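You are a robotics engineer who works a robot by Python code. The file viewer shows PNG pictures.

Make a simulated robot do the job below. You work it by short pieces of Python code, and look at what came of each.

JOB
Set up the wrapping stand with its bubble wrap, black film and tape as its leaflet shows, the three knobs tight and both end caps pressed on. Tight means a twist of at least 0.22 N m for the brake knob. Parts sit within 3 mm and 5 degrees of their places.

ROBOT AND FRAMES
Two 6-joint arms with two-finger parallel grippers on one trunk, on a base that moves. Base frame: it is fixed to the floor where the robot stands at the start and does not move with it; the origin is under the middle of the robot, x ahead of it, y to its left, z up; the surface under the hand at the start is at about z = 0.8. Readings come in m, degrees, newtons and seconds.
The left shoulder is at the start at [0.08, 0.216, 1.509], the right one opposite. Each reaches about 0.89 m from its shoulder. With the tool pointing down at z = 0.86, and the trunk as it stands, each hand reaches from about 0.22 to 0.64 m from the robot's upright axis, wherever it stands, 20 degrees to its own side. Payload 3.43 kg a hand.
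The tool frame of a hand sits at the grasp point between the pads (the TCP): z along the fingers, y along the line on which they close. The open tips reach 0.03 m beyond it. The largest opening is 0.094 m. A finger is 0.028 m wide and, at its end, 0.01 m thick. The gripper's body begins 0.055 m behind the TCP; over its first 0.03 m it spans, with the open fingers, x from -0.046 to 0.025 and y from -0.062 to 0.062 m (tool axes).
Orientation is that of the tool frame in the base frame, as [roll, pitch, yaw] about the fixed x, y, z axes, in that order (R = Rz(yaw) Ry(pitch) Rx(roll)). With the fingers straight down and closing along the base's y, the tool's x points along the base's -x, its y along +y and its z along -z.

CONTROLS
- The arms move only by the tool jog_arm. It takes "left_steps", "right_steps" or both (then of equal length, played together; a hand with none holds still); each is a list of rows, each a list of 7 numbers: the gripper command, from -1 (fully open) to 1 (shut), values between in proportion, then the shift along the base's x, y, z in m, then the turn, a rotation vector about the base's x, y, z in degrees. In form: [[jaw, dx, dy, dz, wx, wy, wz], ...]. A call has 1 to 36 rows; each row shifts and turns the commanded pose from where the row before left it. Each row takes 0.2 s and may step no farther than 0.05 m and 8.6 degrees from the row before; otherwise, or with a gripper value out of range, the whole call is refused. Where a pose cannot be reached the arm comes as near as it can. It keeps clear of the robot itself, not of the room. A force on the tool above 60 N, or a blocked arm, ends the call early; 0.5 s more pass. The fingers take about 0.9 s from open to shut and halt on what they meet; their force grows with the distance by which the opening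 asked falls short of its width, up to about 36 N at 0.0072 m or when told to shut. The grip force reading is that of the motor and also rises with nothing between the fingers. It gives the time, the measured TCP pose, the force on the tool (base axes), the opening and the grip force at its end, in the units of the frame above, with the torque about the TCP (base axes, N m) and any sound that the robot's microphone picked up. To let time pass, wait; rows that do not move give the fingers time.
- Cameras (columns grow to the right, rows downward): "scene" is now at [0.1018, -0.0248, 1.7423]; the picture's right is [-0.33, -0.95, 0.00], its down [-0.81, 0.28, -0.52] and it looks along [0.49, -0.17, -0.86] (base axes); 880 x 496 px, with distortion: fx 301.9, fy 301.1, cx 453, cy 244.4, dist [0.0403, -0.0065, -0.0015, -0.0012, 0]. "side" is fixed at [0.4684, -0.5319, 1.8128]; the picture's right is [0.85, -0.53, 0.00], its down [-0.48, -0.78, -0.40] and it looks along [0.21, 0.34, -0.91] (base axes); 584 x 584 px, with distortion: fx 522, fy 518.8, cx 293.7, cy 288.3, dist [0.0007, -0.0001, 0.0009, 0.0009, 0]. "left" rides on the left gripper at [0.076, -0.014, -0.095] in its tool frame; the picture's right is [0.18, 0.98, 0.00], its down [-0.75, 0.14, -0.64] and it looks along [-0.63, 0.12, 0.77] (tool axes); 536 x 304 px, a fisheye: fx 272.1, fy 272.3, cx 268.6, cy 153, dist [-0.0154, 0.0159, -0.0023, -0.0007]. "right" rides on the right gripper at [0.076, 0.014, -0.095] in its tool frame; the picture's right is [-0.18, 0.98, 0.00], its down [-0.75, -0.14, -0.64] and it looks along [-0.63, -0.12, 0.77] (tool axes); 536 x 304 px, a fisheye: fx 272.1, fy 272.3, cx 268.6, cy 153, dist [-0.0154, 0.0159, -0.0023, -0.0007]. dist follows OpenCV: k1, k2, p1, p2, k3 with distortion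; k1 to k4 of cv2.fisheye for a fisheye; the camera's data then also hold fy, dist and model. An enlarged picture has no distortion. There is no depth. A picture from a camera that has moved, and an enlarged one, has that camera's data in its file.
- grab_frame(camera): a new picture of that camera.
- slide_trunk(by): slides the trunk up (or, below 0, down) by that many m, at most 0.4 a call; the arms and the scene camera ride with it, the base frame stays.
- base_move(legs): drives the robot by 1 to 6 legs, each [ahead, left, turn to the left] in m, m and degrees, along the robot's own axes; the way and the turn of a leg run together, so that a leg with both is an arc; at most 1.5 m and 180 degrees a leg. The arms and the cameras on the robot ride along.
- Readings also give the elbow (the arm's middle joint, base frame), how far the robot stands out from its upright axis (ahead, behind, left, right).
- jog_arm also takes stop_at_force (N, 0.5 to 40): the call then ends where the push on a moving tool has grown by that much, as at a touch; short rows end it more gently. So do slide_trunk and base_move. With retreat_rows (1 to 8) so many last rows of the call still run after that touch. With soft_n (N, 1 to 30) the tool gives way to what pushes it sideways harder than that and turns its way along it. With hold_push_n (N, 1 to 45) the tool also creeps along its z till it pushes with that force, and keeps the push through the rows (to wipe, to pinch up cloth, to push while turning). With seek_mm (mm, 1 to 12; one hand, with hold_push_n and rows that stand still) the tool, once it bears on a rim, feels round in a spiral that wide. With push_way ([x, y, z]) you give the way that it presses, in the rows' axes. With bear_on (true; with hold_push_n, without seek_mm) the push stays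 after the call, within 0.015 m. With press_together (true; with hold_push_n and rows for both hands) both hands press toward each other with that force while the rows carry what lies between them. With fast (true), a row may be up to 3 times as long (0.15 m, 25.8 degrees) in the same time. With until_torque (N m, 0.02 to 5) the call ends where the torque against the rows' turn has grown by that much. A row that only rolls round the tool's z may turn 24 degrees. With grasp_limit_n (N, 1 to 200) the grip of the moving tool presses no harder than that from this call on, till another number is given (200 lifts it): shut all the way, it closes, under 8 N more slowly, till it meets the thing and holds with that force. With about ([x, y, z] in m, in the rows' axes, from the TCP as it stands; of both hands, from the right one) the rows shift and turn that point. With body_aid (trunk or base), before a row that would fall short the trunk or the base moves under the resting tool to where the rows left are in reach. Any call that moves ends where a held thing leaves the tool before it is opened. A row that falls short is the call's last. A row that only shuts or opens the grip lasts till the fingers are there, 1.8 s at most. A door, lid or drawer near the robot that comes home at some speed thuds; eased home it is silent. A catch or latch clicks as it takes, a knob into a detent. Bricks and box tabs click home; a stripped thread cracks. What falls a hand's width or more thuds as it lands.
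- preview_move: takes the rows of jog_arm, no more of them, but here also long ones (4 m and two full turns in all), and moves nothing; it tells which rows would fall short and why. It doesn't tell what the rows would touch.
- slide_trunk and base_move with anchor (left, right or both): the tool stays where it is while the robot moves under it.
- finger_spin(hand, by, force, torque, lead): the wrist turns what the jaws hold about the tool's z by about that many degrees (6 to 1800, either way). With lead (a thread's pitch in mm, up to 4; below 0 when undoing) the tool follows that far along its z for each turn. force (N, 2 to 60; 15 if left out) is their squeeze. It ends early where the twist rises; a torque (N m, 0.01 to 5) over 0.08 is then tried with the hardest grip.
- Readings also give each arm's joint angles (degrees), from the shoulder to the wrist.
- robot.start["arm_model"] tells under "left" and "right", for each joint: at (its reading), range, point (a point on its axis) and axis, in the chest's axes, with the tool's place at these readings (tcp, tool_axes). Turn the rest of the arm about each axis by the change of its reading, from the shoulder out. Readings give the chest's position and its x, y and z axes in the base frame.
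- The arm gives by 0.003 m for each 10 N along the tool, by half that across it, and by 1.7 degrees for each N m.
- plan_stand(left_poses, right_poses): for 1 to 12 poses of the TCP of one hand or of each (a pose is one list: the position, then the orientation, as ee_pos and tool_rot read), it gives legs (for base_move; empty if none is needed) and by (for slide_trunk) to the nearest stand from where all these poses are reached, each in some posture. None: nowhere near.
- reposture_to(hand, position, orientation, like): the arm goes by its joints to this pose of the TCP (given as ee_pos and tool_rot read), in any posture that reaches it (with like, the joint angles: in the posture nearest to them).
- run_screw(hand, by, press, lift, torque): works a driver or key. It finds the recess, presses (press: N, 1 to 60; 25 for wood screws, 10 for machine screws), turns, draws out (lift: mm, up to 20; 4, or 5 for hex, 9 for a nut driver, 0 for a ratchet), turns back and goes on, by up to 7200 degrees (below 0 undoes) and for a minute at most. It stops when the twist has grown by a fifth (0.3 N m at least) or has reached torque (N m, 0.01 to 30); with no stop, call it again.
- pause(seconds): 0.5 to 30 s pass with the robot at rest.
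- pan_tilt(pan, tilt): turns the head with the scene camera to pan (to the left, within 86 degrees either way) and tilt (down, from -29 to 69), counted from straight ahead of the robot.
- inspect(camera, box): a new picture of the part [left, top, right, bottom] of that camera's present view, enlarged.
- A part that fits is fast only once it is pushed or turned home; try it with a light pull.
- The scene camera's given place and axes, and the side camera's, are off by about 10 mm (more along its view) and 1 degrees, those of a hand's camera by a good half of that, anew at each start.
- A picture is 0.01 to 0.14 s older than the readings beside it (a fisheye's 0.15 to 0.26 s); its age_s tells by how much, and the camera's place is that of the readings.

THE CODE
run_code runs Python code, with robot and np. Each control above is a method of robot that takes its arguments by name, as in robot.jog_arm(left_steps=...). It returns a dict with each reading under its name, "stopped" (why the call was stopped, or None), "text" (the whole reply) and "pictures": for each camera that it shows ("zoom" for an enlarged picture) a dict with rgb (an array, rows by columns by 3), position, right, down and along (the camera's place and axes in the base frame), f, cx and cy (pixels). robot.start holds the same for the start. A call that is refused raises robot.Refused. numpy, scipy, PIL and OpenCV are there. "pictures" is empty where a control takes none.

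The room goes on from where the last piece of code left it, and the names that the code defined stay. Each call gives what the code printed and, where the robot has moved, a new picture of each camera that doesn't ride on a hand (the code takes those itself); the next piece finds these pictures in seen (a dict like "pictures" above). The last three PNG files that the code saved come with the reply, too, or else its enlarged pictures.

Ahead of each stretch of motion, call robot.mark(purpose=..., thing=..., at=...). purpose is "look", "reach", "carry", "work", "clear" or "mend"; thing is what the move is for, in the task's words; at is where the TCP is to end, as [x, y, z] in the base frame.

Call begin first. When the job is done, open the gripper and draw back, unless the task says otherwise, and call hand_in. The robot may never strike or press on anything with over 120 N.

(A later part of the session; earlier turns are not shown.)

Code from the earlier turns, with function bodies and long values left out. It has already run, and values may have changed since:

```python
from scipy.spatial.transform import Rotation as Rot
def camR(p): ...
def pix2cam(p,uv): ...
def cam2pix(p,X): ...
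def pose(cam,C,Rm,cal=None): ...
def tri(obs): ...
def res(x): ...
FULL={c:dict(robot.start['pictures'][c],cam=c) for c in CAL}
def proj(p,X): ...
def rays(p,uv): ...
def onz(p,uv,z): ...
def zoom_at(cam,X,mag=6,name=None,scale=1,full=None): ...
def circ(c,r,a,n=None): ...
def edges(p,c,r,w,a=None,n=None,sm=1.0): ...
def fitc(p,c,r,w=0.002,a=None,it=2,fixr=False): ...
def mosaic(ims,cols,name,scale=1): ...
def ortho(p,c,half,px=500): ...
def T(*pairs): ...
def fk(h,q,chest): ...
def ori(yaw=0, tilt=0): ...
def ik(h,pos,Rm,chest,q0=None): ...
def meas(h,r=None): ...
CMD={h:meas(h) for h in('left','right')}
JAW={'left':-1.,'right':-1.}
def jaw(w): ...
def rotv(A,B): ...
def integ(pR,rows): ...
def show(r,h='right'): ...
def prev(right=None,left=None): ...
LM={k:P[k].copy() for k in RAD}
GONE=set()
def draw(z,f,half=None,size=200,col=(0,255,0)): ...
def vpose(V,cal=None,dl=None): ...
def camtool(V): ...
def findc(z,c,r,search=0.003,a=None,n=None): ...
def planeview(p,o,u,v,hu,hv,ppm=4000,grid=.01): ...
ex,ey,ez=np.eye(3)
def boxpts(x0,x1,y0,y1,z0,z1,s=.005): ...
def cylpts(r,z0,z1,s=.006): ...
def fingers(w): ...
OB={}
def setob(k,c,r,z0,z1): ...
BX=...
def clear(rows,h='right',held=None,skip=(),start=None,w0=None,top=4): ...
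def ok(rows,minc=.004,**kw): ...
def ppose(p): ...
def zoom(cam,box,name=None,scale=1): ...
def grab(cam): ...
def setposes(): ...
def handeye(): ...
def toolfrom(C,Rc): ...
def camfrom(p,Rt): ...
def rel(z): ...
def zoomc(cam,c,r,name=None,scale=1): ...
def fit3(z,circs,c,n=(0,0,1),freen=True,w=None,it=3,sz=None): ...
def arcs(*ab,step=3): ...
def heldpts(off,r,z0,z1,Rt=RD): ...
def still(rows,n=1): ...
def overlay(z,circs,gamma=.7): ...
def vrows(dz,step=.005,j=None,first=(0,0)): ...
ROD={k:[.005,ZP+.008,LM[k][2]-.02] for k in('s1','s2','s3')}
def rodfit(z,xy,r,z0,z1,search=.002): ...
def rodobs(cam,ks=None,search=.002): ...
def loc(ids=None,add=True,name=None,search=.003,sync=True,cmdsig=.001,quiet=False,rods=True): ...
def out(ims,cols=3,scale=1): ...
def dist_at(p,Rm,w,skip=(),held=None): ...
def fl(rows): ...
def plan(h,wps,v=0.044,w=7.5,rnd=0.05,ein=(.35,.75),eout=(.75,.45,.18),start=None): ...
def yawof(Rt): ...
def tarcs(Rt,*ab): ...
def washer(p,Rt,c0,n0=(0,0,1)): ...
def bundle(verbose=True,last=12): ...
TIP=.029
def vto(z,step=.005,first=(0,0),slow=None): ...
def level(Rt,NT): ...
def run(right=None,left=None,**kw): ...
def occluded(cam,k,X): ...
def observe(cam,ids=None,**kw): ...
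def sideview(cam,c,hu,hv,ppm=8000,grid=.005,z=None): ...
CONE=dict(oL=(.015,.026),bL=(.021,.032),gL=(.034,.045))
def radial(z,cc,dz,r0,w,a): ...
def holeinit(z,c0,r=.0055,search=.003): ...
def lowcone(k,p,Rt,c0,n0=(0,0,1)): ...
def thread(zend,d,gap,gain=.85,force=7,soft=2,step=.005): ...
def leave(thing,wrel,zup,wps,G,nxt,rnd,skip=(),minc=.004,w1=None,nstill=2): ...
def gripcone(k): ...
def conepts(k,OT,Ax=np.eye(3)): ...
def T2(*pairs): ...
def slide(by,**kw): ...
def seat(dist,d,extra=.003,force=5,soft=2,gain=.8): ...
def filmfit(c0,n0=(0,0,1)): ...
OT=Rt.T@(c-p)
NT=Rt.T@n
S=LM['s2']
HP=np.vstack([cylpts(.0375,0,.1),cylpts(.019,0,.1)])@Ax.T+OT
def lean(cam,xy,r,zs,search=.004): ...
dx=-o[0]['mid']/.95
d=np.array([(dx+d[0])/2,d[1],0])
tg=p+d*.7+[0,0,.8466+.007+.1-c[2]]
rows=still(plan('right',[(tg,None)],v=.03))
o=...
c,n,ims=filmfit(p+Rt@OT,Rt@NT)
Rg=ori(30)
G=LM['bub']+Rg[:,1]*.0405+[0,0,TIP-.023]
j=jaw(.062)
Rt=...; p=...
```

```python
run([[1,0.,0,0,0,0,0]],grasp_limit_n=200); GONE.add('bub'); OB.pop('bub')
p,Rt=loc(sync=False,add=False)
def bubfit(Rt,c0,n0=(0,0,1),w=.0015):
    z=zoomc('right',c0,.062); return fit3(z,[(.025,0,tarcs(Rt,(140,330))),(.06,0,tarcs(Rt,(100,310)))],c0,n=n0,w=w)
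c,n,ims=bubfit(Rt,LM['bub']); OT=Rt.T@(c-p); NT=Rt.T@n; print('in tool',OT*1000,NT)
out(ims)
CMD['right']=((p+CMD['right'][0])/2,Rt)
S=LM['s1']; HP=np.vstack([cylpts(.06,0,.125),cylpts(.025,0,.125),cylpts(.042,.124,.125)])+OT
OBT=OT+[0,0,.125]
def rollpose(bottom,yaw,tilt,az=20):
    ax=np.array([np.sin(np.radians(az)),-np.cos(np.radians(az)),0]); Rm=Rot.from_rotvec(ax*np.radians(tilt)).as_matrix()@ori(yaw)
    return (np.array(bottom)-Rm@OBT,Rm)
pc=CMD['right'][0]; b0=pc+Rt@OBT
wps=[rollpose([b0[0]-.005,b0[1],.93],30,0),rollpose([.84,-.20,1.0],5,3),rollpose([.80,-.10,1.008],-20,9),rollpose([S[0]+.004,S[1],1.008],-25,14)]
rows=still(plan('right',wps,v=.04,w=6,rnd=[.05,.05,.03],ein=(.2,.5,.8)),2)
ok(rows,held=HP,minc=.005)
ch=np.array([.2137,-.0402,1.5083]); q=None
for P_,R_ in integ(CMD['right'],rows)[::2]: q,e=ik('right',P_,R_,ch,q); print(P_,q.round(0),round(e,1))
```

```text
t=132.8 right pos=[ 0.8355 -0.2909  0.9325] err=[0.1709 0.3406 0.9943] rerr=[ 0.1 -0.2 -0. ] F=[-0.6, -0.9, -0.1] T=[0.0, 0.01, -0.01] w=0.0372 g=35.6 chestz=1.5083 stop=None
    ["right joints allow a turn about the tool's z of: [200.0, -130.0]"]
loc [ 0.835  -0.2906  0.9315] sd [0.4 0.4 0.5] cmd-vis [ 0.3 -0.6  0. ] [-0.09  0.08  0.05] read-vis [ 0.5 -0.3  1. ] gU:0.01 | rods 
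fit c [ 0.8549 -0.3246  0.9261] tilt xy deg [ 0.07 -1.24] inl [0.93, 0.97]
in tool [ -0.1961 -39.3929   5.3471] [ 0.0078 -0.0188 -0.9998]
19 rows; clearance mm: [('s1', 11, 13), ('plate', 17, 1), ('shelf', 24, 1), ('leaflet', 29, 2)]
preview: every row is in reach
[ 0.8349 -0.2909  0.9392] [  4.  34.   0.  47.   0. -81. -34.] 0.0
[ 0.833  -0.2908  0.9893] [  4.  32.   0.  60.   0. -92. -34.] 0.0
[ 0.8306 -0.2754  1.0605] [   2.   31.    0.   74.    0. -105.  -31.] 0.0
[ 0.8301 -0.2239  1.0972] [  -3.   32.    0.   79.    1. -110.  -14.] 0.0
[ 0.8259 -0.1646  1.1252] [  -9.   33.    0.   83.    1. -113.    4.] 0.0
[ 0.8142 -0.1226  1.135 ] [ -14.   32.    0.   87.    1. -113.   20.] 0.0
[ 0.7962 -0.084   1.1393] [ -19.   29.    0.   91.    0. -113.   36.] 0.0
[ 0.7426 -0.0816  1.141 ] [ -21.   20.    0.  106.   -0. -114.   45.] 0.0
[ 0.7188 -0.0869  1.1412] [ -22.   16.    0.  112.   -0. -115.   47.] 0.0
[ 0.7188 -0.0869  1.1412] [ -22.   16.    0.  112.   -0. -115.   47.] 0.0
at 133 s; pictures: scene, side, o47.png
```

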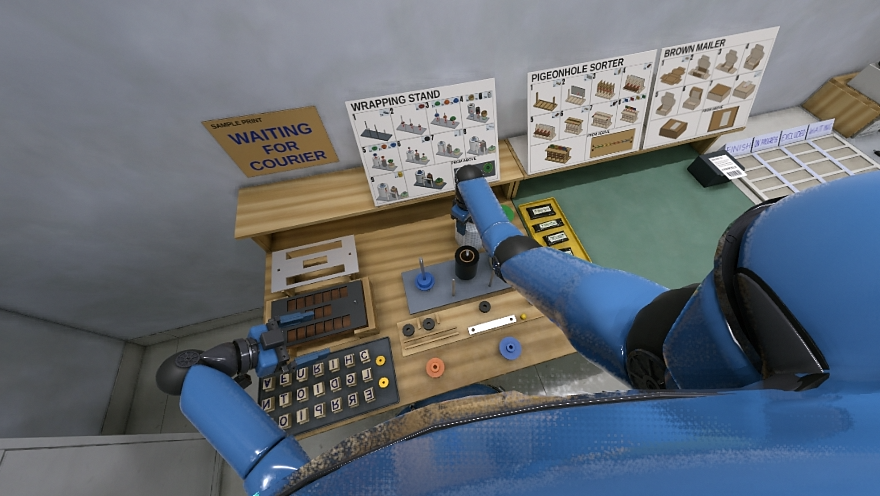

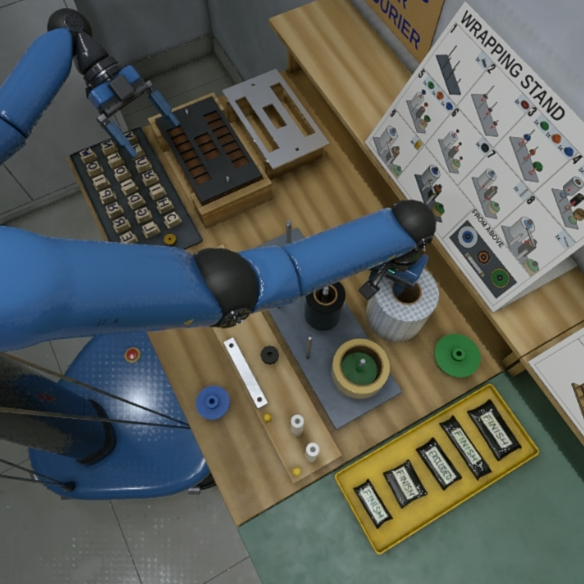

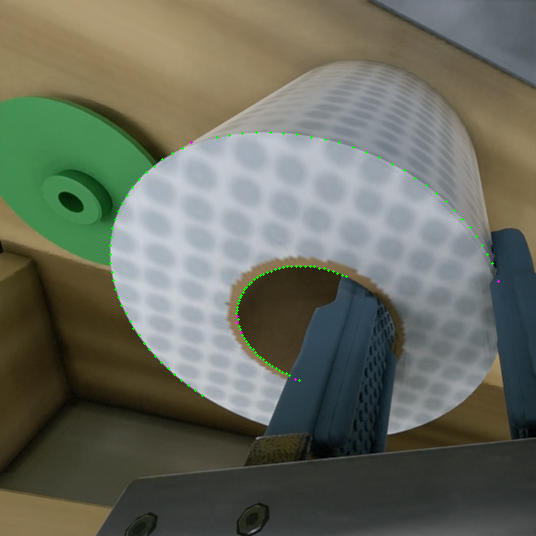

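```python
OBT=OT-NT*.125
def rollpose(bottom,yaw,tilt,az=20):
    ax=np.array([np.sin(np.radians(az)),-np.cos(np.radians(az)),0]); Rm=Rot.from_rotvec(ax*np.radians(tilt)).as_matrix()@level(ori(yaw),NT)
    return (np.array(bottom)-Rm@OBT,Rm)
b0=pc+Rt@OBT
wps=[rollpose([b0[0]-.005,b0[1],.93],30,0),rollpose([.84,-.20,1.0],5,4),rollpose([.80,-.10,1.009],-20,11),rollpose([S[0]+.004,S[1],1.009],-25,16),rollpose([S[0]+.006,S[1]+.002,.95],-25,6),rollpose([S[0],S[1],.897],-25,0)]
rows=still(plan('right',wps,v=.04,w=6,rnd=[.05,.05,.03,.012,.02],ein=(.2,.5,.8)),2)
q=None;mx=0
for P_,R_ in integ(CMD['right'],rows): q,e=ik('right',P_,R_,ch,q); mx=min(mx,q[5])
print(mx)
HP=np.vstack([cylpts(.06,0,.125),cylpts(.025,0,.125),cylpts(.042,.124,.125),cylpts(.033,.124,.125),cylpts(.051,.124,.125)])+OT
if ok(rows,held=HP,minc=.005):
    robot.mark(purpose='carry',thing='bubble wrap',at=rollpose([S[0],S[1],.84],-25,0)[0].tolist())
    r=run(rows)
    p,Rt=loc(sync=False,add=False)
    c,n,ims=bubfit(Rt,p+Rt@OT,Rt@NT); print('offset tool',Rt.T@(c-p)*1000,'top',(c-S)*1000,'bottom',(c-n*.125-S)*1000)
    lean('left',S,.06,[(.905,.92),(.96,.975)],search=.006)
    out(ims+[FULL['right']['rgb'],zoom_at('left',[*S[:2],.93],3)['rgb'][::-1,::-1]])
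```

```text
-113.96030923216921
22 rows; clearance mm: [('s1', 10, 13), ('plate', 17, 1), ('shelf', 24, 1), ('leaflet', 29, 2)]
preview: every row is in reach
t=137.6 right pos=[ 0.7465 -0.0768  1.0276] err=[ 1.1884 -1.0401  0.9931] rerr=[-0.2 -0.3  0.1] F=[-0.1, -0.2, -0.1] T=[0.03, 0.02, -0.01] w=0.0372 g=36.2 chestz=1.5086 stop=None
    ["right joints allow a turn about the tool's z of: [120.0, -210.0]"]
loc [ 0.7466 -0.0758  1.0268] sd [0.27 0.28 0.32] cmd-vis [-1.3  0.1 -0.2] [ 0.1   0.23 -0.04] read-vis [-0.1 -1.   0.8] k3:0.04 s3:0.07 | rods p2:-0.09 p2:-0.03 p2:-0.08
fit c [ 0.7302 -0.1118  1.0221] tilt xy deg [-0.12  0.03] inl [0.87, 0.91]
offset tool [ -0.2791 -39.4236   5.4361] top [ 1.4437 -0.1547 35.2386] bottom [  1.7087  -0.2298 -89.7611]
left 0.905 mid -1.1 dw -0.2 q 25.0
left 0.96 mid -0.06 dw -0.12 q 34.0
at 138 s; pictures: scene, side, o48.png
```

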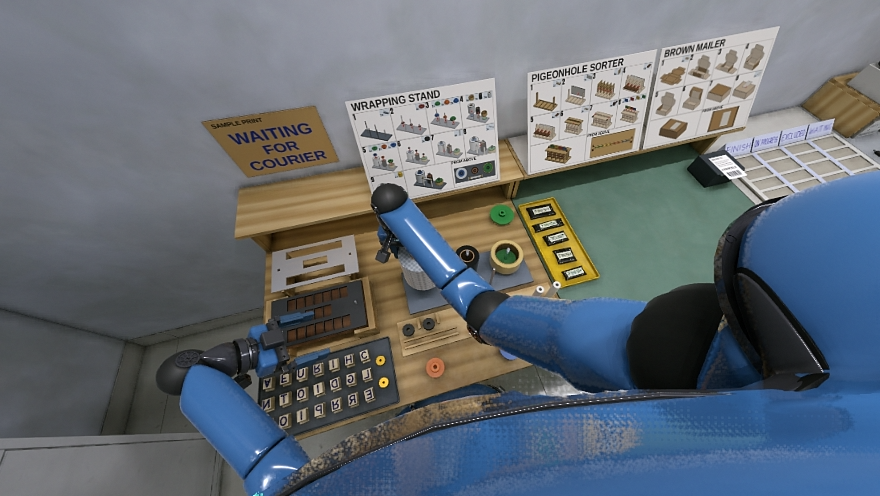

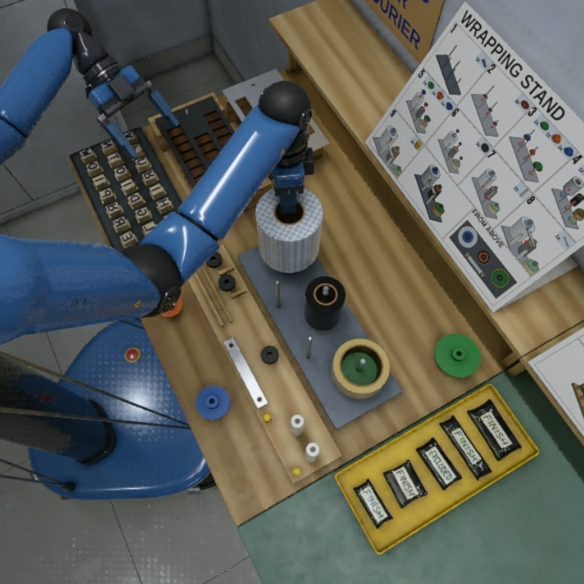

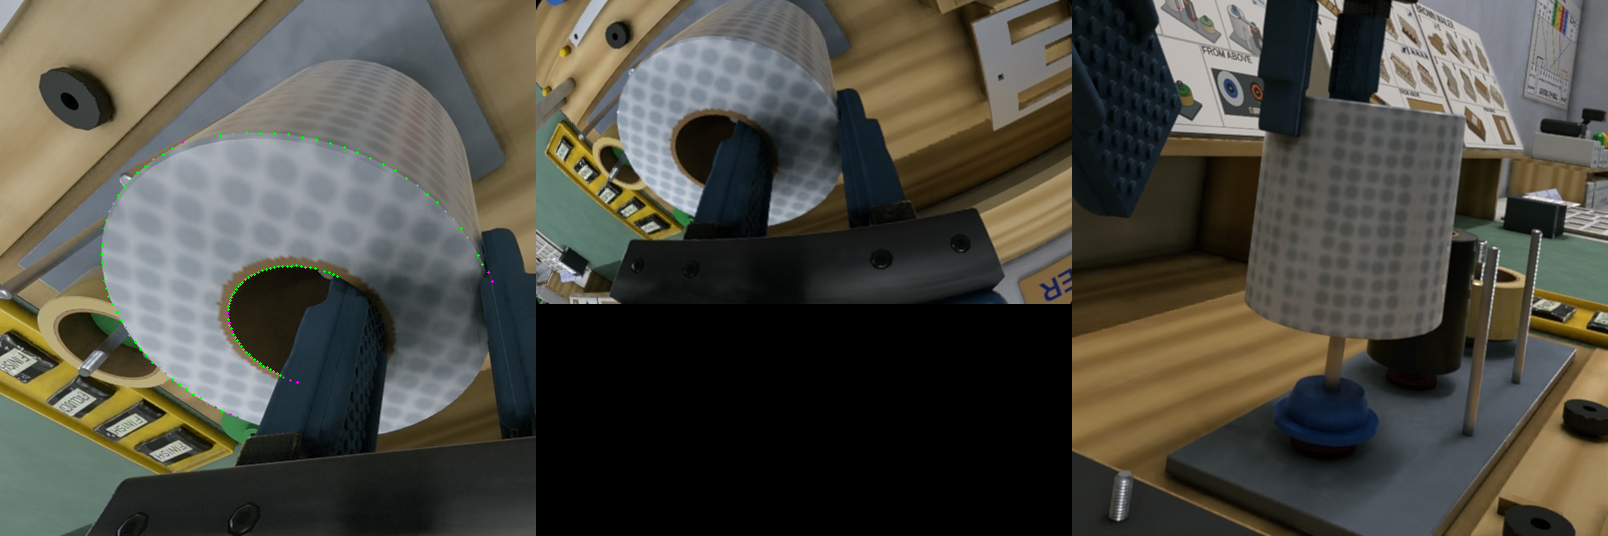

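```python
NT=np.array([0,0,-1.]); n=Rt@NT; bot=c-n*.125; d=S-bot; print(n,d*1000)
r=seat(bot[2]-.8312,d+Rt[:,1]*.0003,extra=.003,force=4,soft=2,gain=1)
p,Rt=loc(sync=False,add=False,cmdsig=None); c=p+Rt@OT; print('top',c,(c-S)*1000)
grab('side')
out([FULL['right']['rgb'],zoom_at('left',[*S[:2],.90],3)['rgb'][::-1,::-1],zoomc('side',c,.06)['rgb']])
```

```text
[0.0109 0.0155 0.9998] [-0.0824  2.0892 89.7391]
t=141.6 right pos=[ 0.7476 -0.0728  0.9621] err=[0.9063 0.6694 4.2207] rerr=[-0.3 -0.   0.1] F=[-0.3, 0.4, 1.2] T=[-0.02, 0.02, 0.03] w=0.0372 g=35.4 chestz=1.5086 stop=stopped in row 18 (right hand): the force on the tool changed by as much as was asked; the commanded pose now lies on the row's line, as far along as the tool got
    ["right joints allow a turn about the tool's z of: [120.0, -220.0]", "stopped in row 18 (right hand): the force on the tool changed by as much as was asked; the commanded pose now lies on the row's line, as far along as the tool got"]
loc [ 0.7462 -0.0734  0.9619] sd [0.17 0.31 0.22] cmd-vis [0.9 1.3 0.2] [-0.05  0.05  0.09] read-vis [1.4 0.6 0.2] k3:0.15 s2:0.02 | rods s2:0.13 p1:-0.07 p1:-0.07 p2:-0.08 p2:-0.06 p2:-0.17 p2:-0.19
top [ 0.7297 -0.1093  0.9574] [  0.8907   2.3373 -29.4935]
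at 142 s; pictures: scene, side, o49.png
```

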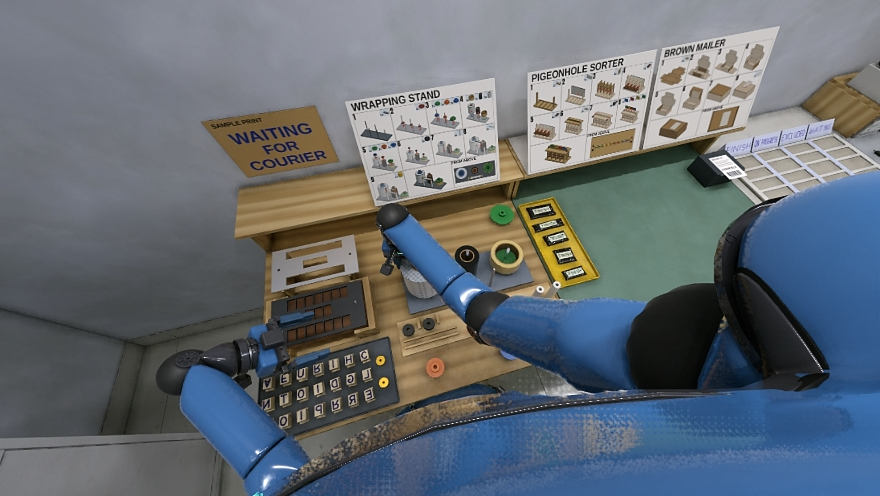

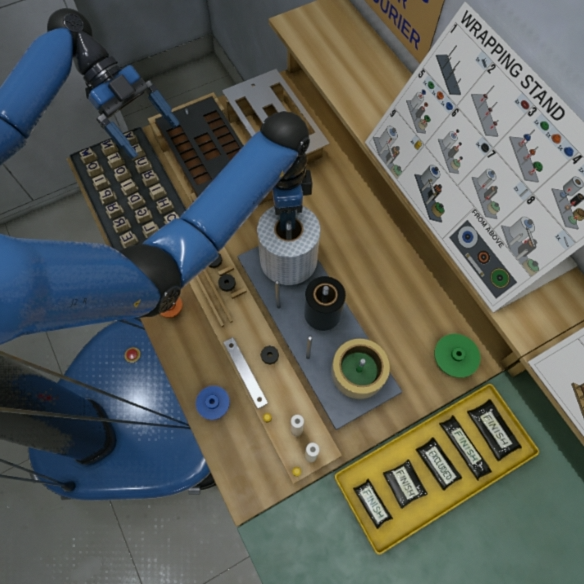

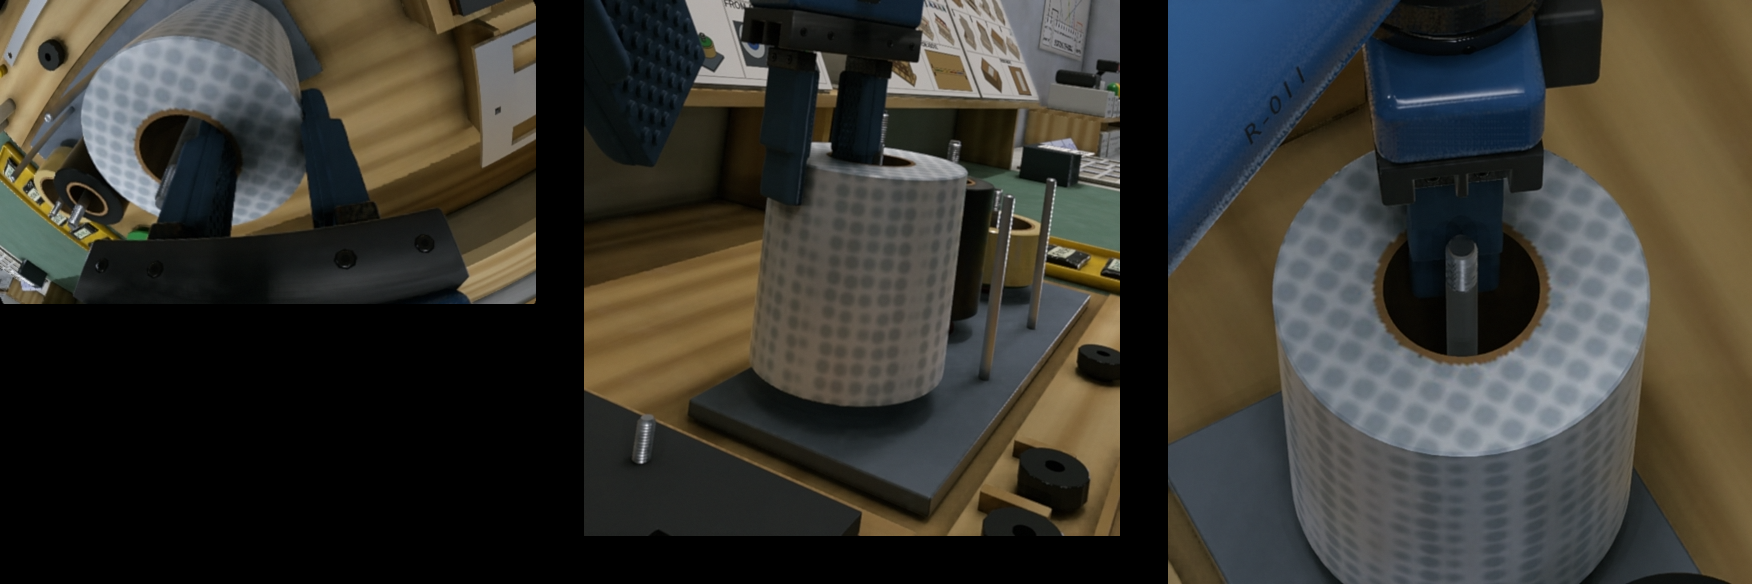

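```python
BX['shelf']=(np.array([.926,-.532,0]),(0,.25),(-1,.95),(.951,.973)); BX['shelfpost']=(np.array([.926,-.532,0]),(0.01,.25),(-.03,.025),(.8,.96))
BX['leaflet']=(np.array([.935,-.449,0]),(0.0,.2),(0,.42),(.973,1.03)); BX['leaflet2']=(np.array([.935,-.449,0]),(0.02,.2),(0,.42),(1.03,1.25))
def bossgrip(k,Rg,tilt,dl=.006):
    # pad's low (camera-side) corner dl behind the boss's axis, 0.8 mm over the flange
    h=-Rg[:,0]*[1,1,0]; h/=np.linalg.norm(h); corner=LM[k]+[0,0,-.010+.001]-h*dl
    return corner-Rg[:,0]*.014-Rg[:,2]*TIP-Rg[:,1]*.0003
for yaw,tilt in((0,25),(-10,25),(-20,25),(0,30),(-10,30),(-20,30)):
    Rg=ori(yaw,tilt); G=bossgrip('gU',Rg,tilt)
    m=min((dist_at(G+[0,0,h],Rg,.04,skip=('gU',))[0][::-1] for h in np.arange(0,.09,.01)))
    print(yaw,tilt,G,m,[(s_,ik('right',G+[0,0,s_],Rg,ch)[0][3].round(0),round(ik('right',G+[0,0,s_],Rg,ch)[1],1)) for s_ in(.08,.09)])
```

```text
0 25 [ 0.8962 -0.4642  0.8538] (np.float64(13.6), 'shelf') [(0.08, np.float64(26.0), np.float64(0.0)), (0.09, np.float64(33.0), np.float64(0.0))]
-10 25 [ 0.8962 -0.4632  0.8538] (np.float64(12.0), 'shelf') [(0.08, np.float64(31.0), np.float64(0.0)), (0.09, np.float64(36.0), np.float64(0.0))]
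-20 25 [ 0.8964 -0.4622  0.8538] (np.float64(7.4), 'shelf') [(0.08, np.float64(32.0), np.float64(0.0)), (0.09, np.float64(37.0), np.float64(0.0))]
0 30 [ 0.8934 -0.4642  0.8537] (np.float64(16.5), 'st3') [(0.08, np.float64(36.0), np.float64(0.0)), (0.09, np.float64(40.0), np.float64(0.0))]
-10 30 [ 0.8935 -0.4627  0.8537] (np.float64(7.4), 'st3') [(0.08, np.float64(39.0), np.float64(0.0)), (0.09, np.float64(43.0), np.float64(0.0))]
-20 30 [ 0.8938 -0.4613  0.8537] (np.float64(7.1), 'st3') [(0.08, np.float64(40.0), np.float64(0.0)), (0.09, np.float64(44.0), np.float64(0.0))]
at 142 s; pictures: none, as the robot has not moved
```

```python
CMD['right']=(p.copy(),Rt); pc=p
Rg=ori(0,25); G=bossgrip('gU',Rg,25); H=G+[0,0,.085]; j=jaw(.0412); up=-Rt[:,2]
r1=plan('right',[(pc+up*.03+Rt[:,1]*.0005,None,j,.012),(pc+up*.075+Rt[:,1]*.002,None,j,.03),([.82,-.27,1.03],ori(-8,18)),(H+[-.012,0,.04],Rg),(H,Rg,None,.03)],rnd=[0,.03,.06,.02],ein=(.4,.8))
rows=still(r1,1)
setob('st1',LM['s1'],.06,.8306,.9556); ROD['s1'][1]=.958
if ok(rows,w0=.041,skip=('st1','s1')) and clear(rows[5:],w0=.041,start=integ(CMD['right'],rows[:5])[-1])>.004:
    robot.mark(purpose='clear',thing='bubble wrap',at=(pc+up*.075).tolist())
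    run([[j,0.,0,0,0,0,0]])
    robot.mark(purpose='reach',thing='green upper cone',at=G.tolist())
    run(rows)
    p,Rt=loc(sync=False,add=False); print('to go',(H-p)*1000)
    grab('side'); grab('left'); zs=zoomc('side',[*S[:2],.9556],.065); zl=zoomc('left',[*S[:2],.9556],.065)
    out([FULL['right']['rgb'],overlay(zl,[([*S[:2],.9556],.06)])[::-1,::-1],overlay(zs,[([*S[:2],.9556],.06),([*S[:2],.9556],.025)])])
```

```text
19 rows; clearance mm: [('shelf', 17, 15), ('shelfpost', 20, 18), ('leaflet', 20, 17), ('leaflet2', 45, 16)]
preview: every row is in reach
14 rows; clearance mm: [('s1', 16, 0), ('shelf', 17, 10), ('shelfpost', 20, 13), ('leaflet', 20, 12)]
t=142.4 right pos=[ 0.7476 -0.0728  0.9617] err=[ 1.4163  0.6009 -0.161 ] rerr=[-0.1 -0.   0.1] F=[0.4, -0.1, 0.0] T=[0.01, -0.01, 0.0] w=0.041 g=0.2 chestz=1.5086 stop=None
    ["right joints allow a turn about the tool's z of: [120.0, -220.0]"]
t=146.6 right pos=[ 0.8979 -0.4653  0.9415] err=[ 1.6876 -1.1277  2.725 ] rerr=[-0.2 -0.1 -0.3] F=[1.3, 0.6, 0.6] T=[-0.02, 0.01, 0.01] w=0.041 g=0.0 chestz=1.5086 stop=None
    ["right joints allow a turn about the tool's z of: [200.0, -140.0]"]
loc [ 0.8981 -0.4636  0.9406] sd [0.54 0.16 0.77] cmd-vis [-1.9 -0.6 -1.8] [0.09 0.02 0.27] read-vis [-0.2 -1.7  0.9] gU:0.03 | rods 
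to go [-1.9159 -0.5698 -1.8113]
at 147 s; pictures: scene, side, o50.png
```

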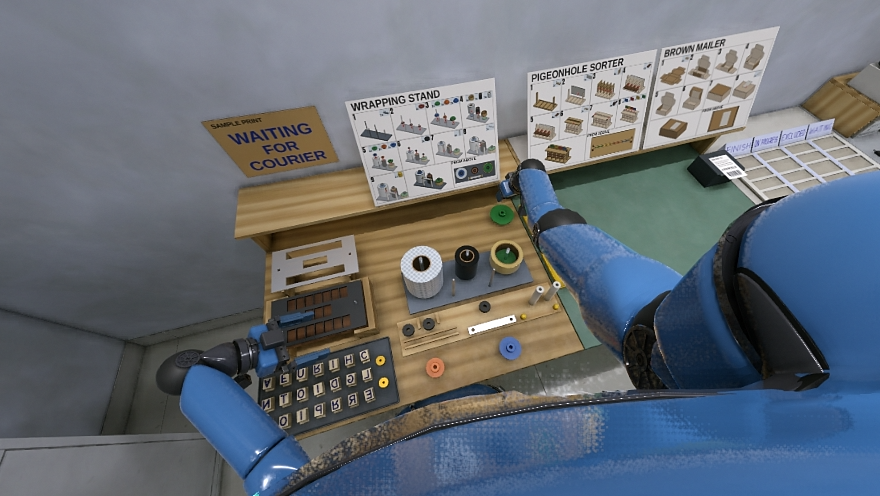

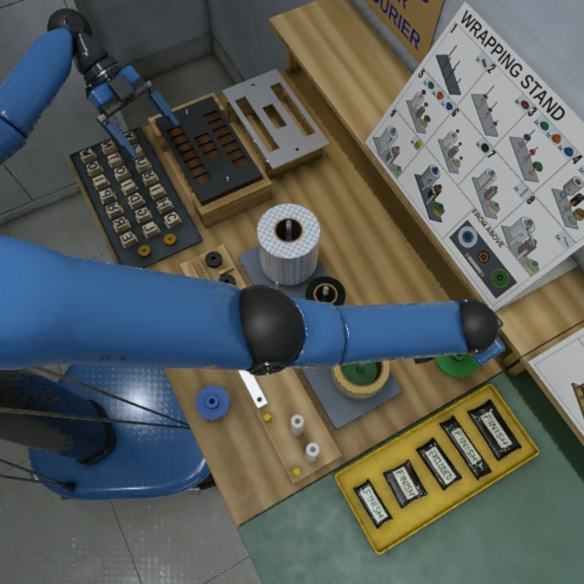

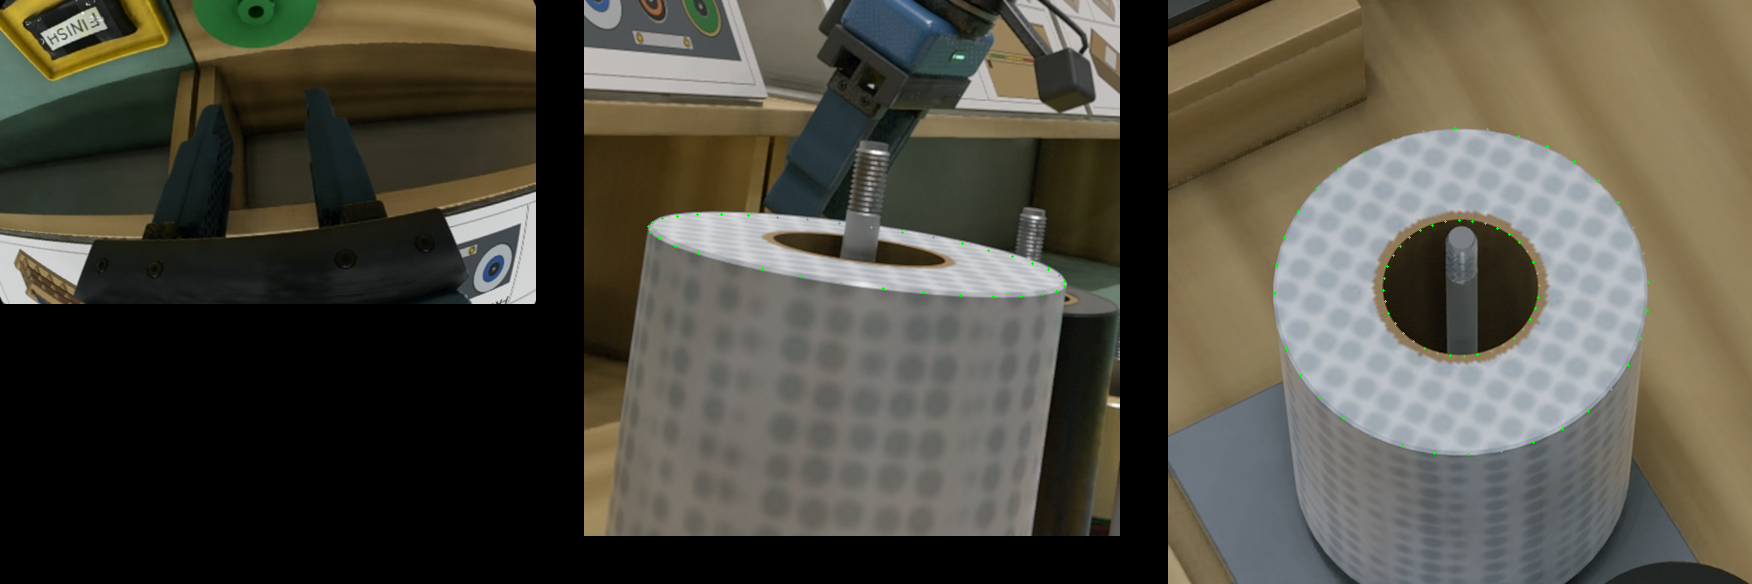

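```python
r=slide(-.0845)
def upcone(k,Rt,c0,n0=(0,0,1),far=True):
    rf=dict(g=.045,b=.032,o=.026)[k[0]]; z=zoomc('right',c0-[0,0,.006],rf+.004); c0=holeinit(z,c0)
    cs=[(.0055,0,None),(rf,-.010,tarcs(Rt,(140,220))),(rf,-.014,tarcs(Rt,(145,215))),(.013,-.010,tarcs(Rt,(150,210)))]
    if far: cs.append((rf,-.010,tarcs(Rt,(-12,12))))
    return fit3(z,cs,c0,n=n0,w=.0006,it=4)
p,Rt=loc(sync=False,add=False)
c,n,ims=upcone('gU',Rt,LM['gU']); print('to go',(G-p+c-LM['gU'])*1000,(G-p)*1000)
out(ims+[FULL['right']['rgb']])
```

```text
t=148.2 right pos=[ 0.898  -0.4639  0.8553] err=[1.7876 0.2723 1.025 ] rerr=[-0.1  0.1 -0.1] F=[-0.8, 0.5, 0.4] T=[-0.01, 0.0, 0.01] w=0.041 g=0.1 chestz=1.4225 stop=None
trunk [-0.756, 0.084] left z 0.9357 [-0.3, -0.3, 0.3]
loc [ 0.8976 -0.4639  0.8554] sd [0.62 0.12 0.42] cmd-vis [-1.4 -0.3 -1.1] [ 0.07 -0.05  0.17] read-vis [ 0.4  0.  -0.1] gU:0.01 | rods 
fit c [ 0.9014 -0.4638  0.8308] tilt xy deg [0.11 0.05] inl [1.0, 1.0, 1.0, 0.79, 1.0]
to go [-1.7831 -0.2021 -1.3857] [-1.3998 -0.2644 -1.5756]
at 148 s; pictures: scene, side, o51.png
```

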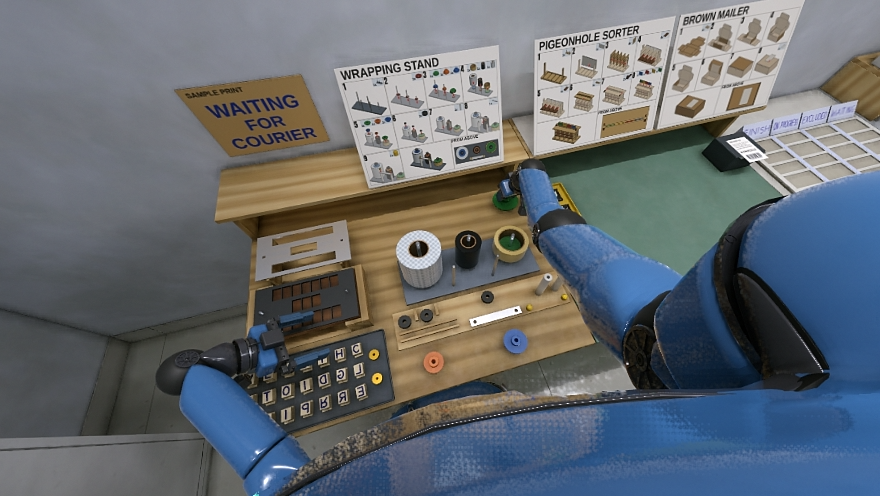

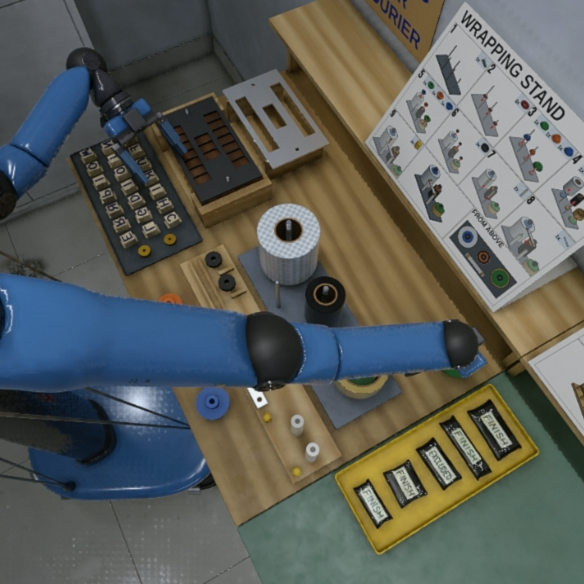

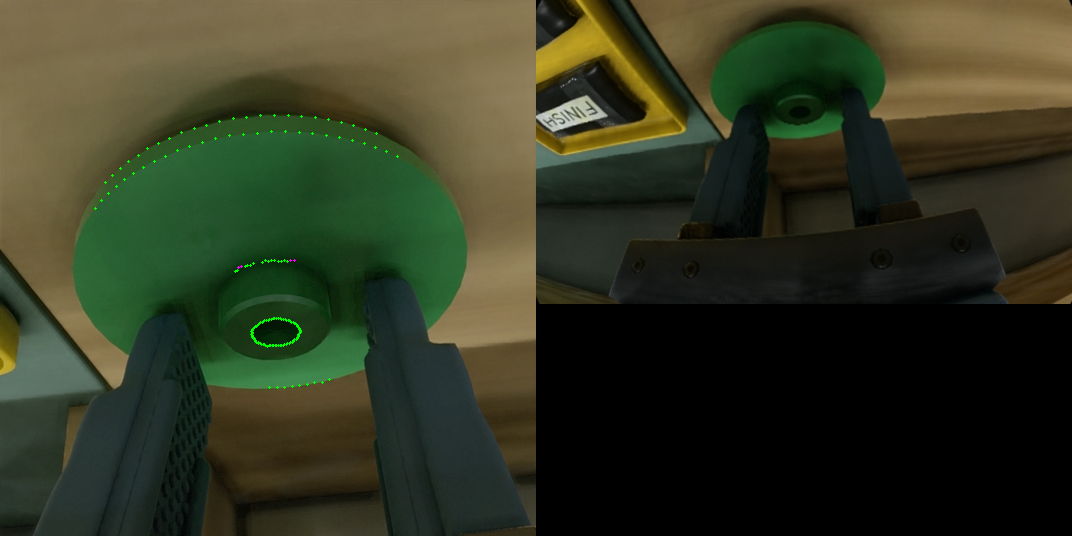

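```python
CMD['right']=(p.copy(),Rt); k='gU'
run(fl([[JAW['right'],-.001,-.0002,-.0018,0,0,0],[1,0,0,0,0,0,0]]),grasp_limit_n=200); GONE.add(k); OB.pop(k)
p,Rt=loc(sync=False,add=False)
c,n,ims=upcone(k,Rt,LM[k]); OT=Rt.T@(c-p); NT=Rt.T@n; print('in tool',OT*1000,NT, 'corner over flange',((p+Rt@[.014,0,TIP])[2]-(c[2]-.01))*1000)
out(ims)
```

```text
t=149.1 right pos=[ 0.8965 -0.4636  0.8536] err=[-0.1121  0.5079  0.0494] rerr=[-0.  -0.1 -0.1] F=[0.4, -0.1, -0.8] T=[0.01, -0.01, 0.01] w=0.0248 g=36.3 chestz=1.4225 stop=None
    ["right joints allow a turn about the tool's z of: [200.0, -140.0]"]
loc [ 0.8963 -0.464   0.8536] sd [0.69 0.66 0.64] cmd-vis [ 0.4 -0.1 -0. ] [0.01 0.1  0.08] read-vis [0.2 0.4 0. ]  | rods 
fit c [ 0.9017 -0.4637  0.8303] tilt xy deg [0.01 0.11] inl [0.98, 1.0, 1.0, 0.6, 0.78]
in tool [ 4.9042  0.3393 23.414 ] [-0.4237  0.0005 -0.9058] corner over flange 1.088084265953082
at 149 s; pictures: scene, side, o52.png
```

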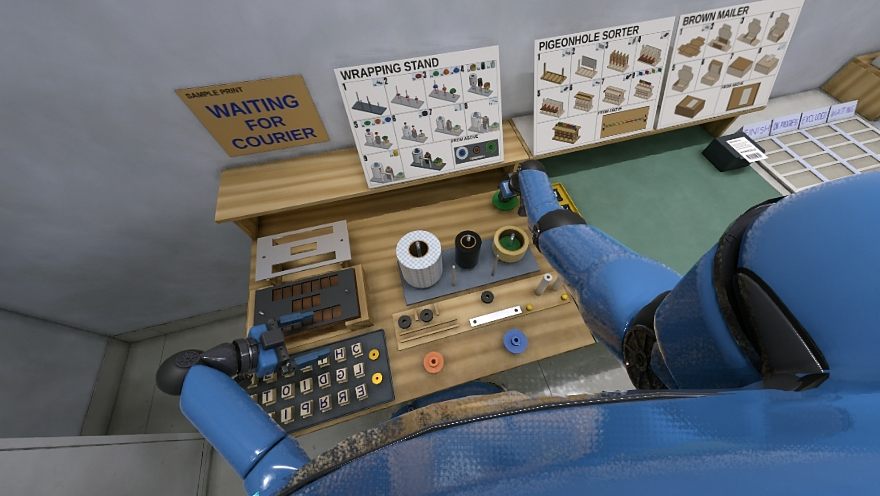

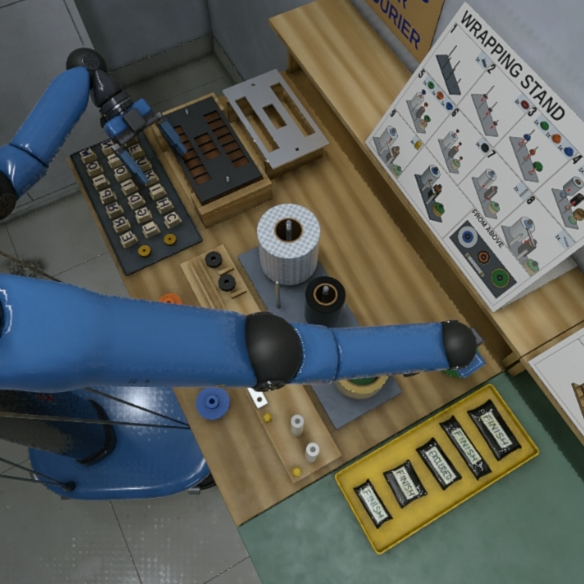

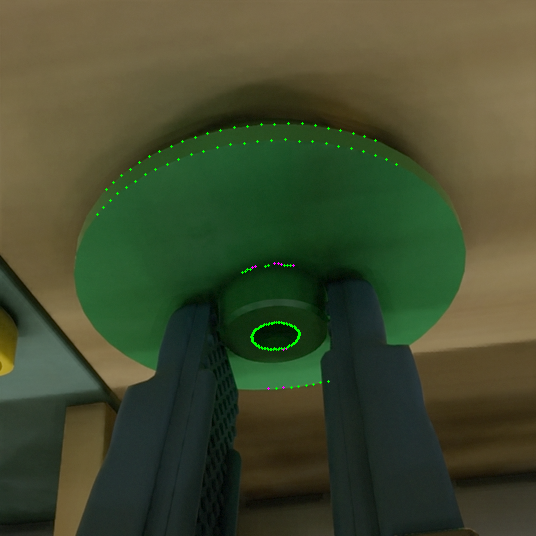

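```python
S=LM['s3']; Rp=level(Rg,NT); Ax=Rp.T@np.column_stack([ex,-ey,-ez])
def uppts(k,OT,Ax):
    rt,rf=CONE[k[0]+'L']; return np.vstack([cylpts(.013,0,.01),cylpts(rf,.01,.014,.005),cylpts(rt+.003,.014,.03,.005),cylpts(rt/2+.004,.029,.03,.005)])@Ax.T+OT
HP=uppts(k,OT,Ax)
robot.mark(purpose='carry',thing='green upper cone',at=(np.array([S[0],S[1],.8926])-Rp@OT).tolist())
r=slide(.0845)
tg=S+[0,0,.038]-Rp@OT; pc=CMD['right'][0]
print(dist_at(np.array([S[0],S[1],.8926])-Rp@OT,Rp,.036,skip=('s3','st3')))
rows=still(plan('right',[([.85,-.45,pc[2]+.01],None),([.78,-.415,tg[2]+.018],Rp),(tg+[0,0,.018],Rp),(tg,Rp,None,.012)],v=.035,rnd=[.03,.03,.018],ein=(.25,.6)),2)
if not r['stopped'] and ok(rows,held=HP,minc=.005):
    r=run(rows)
    p,Rt=loc(sync=False,add=False)
    c,n,ims=upcone(k,Rt,p+Rt@OT,Rt@NT); d=S-(c-n*.03); print('offset tool',Rt.T@(c-p)*1000,'bottom to spindle',d*1000)
    grab('side');grab('left'); zs=zoomc('side',c,.05); zl=zoomc('left',c,.05)
    out(ims+[FULL['right']['rgb'],overlay(zl,[(c-n*.01,.045),(c-n*.03,.034)])[::-1,::-1],overlay(zs,[(c-n*.01,.045),(c,.0055)])],2)
```

```text
t=150.7 right pos=[ 0.8961 -0.4647  0.9387] err=[-0.5121 -0.5921  0.6494] rerr=[-0.1 -0.1 -0. ] F=[1.0, -0.7, -1.4] T=[0.0, -0.02, 0.01] w=0.0248 g=35.8 chestz=1.5069 stop=None
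trunk [-0.84, 0.0] left z 1.0198 [-0.4, -0.2, 0.7]
[('p2', np.float64(30.4)), ('r1', np.float64(50.1)), ('st2', np.float64(65.3))]
13 rows; clearance mm: [('shelfpost', 14, 0), ('s3', 18, 11), ('shelf', 21, 0), ('leaflet', 22, 0)]
preview: every row is in reach
t=153.5 right pos=[ 0.7077 -0.3892  0.9713] err=[ 0.9527  0.2341 -0.0826] rerr=[ 0.2 -0.1  0.2] F=[0.4, 0.3, -0.3] T=[0.02, 0.02, -0.01] w=0.0248 g=35.8 chestz=1.507 stop=None
    ["right joints allow a turn about the tool's z of: [190.0, -150.0]"]
loc [ 0.7067 -0.389   0.9711] sd [0.5  0.5  0.68] cmd-vis [ 0.1 -0.4  0.3] [-0.17  0.1  -0.09] read-vis [ 1.  -0.2  0.2]  | rods s2:0.02
fit c [ 0.7123 -0.3887  0.9477] tilt xy deg [-0.15 -0.21] inl [1.0, 1.0, 0.85, 0.86, 1.0]
offset tool [ 4.8244  0.2264 23.5194] bottom to spindle [-0.1464 -0.4949 -7.6265]
at 154 s; pictures: scene, side, o53.png
```

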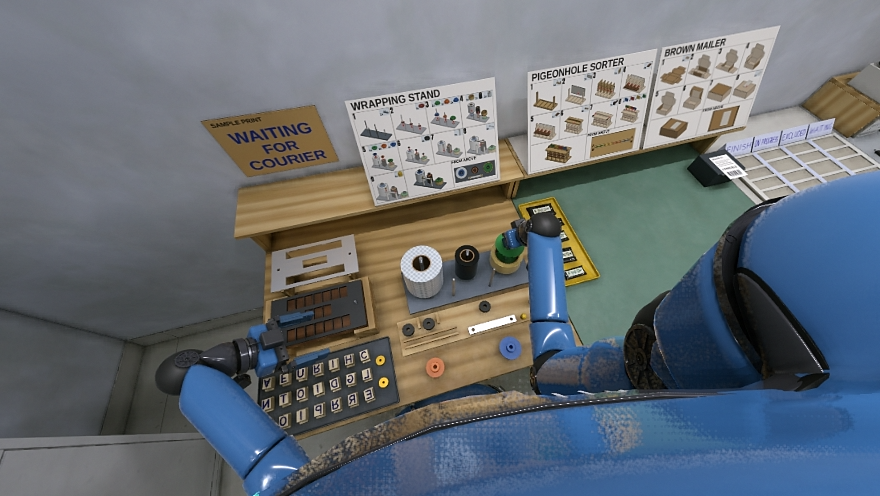

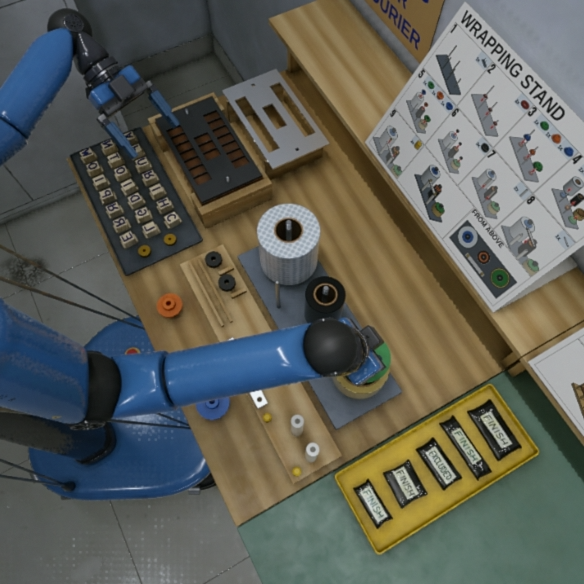

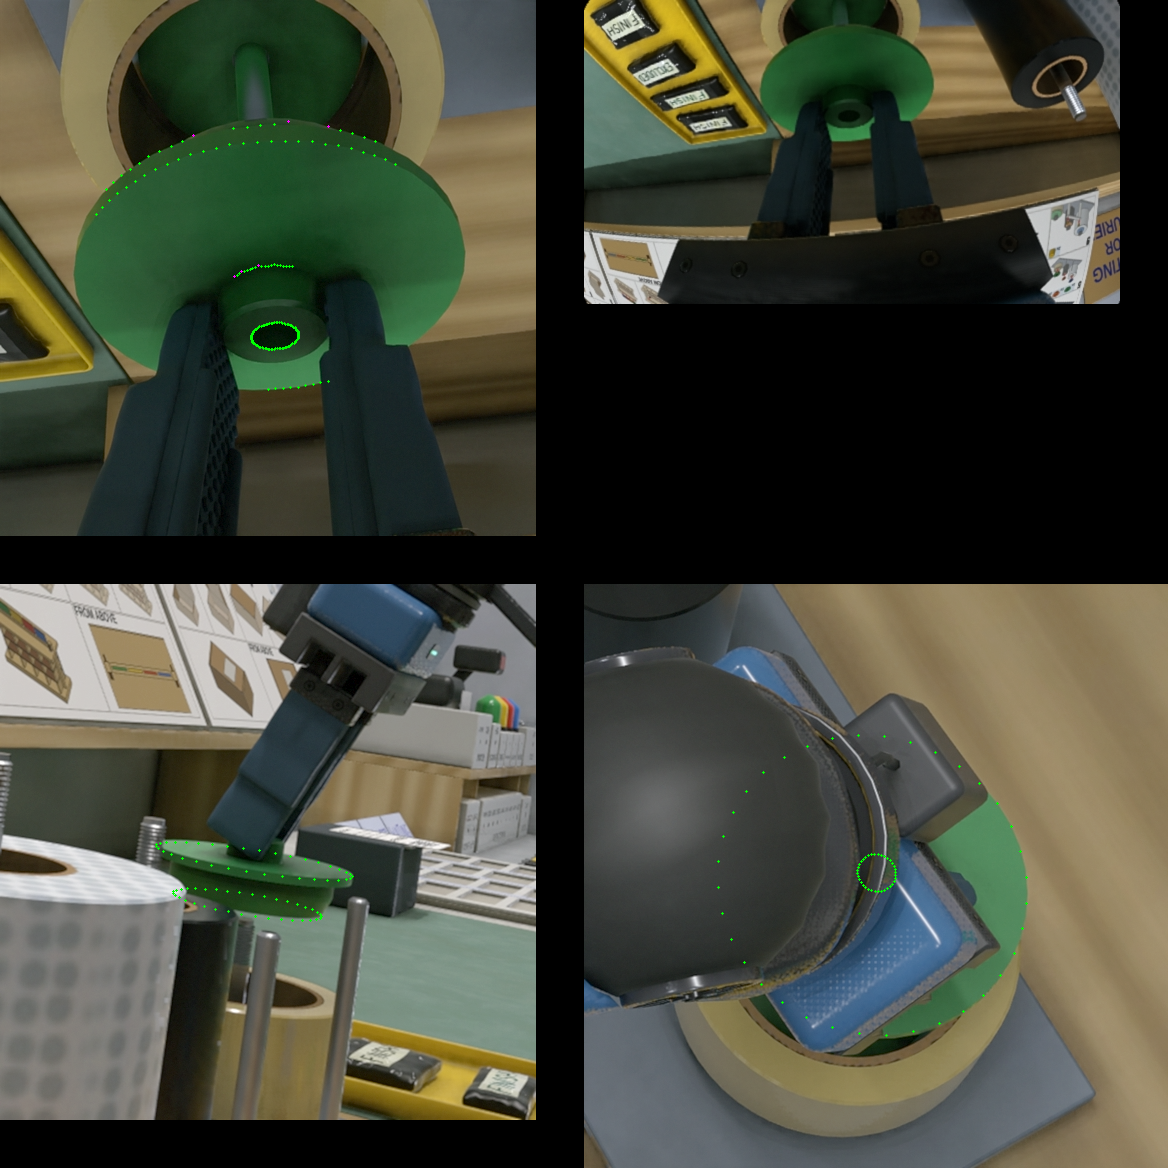

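```python
ROD['s3'][1]=.849; ROD['s3'][2]=.872
p,Rt=loc(sync=False,add=False,name='a6.png',cmdsig=.0015)
ROD['s3'][1]=.88; ROD['s3'][2]=.89
c,n,ims=upcone(k,Rt,p+Rt@OT,Rt@NT); d=S-(c-n*.03); print('bottom to spindle',d*1000)
c2,n2,ims=fit3([zs,zl],[(.045,-.01,arcs((-120,15)),zs),(.045,-.01,arcs((130,230)),zl),(.045,-.014,arcs((110,190)),zl),(.034,-.03,arcs((100,190)),zl)],c,n=n,freen=False,w=.0012); print('fixed cams',(S-(c2-n*.03))*1000)
out(ims)
```

```text
loc [ 0.7067 -0.389   0.971 ] sd [0.57 0.57 0.78] cmd-vis [ 0.  -0.5  0.4] [-0.17  0.1  -0.09] read-vis [ 1.  -0.2  0.3]  | rods s2:0.02
fit c [ 0.7123 -0.3886  0.9476] tilt xy deg [-0.12 -0.15] inl [1.0, 1.0, 0.76, 0.8, 0.89]
bottom to spindle [-0.1718 -0.53   -7.5244]
fit c [ 0.7122 -0.3889  0.9479] tilt xy deg [-0.12 -0.15] inl [0.83, 0.86, 1.0, 0.79]
fixed cams [-0.0361 -0.2713 -7.8137]
at 154 s; pictures: a6.png, ra6.png, o54.png
```

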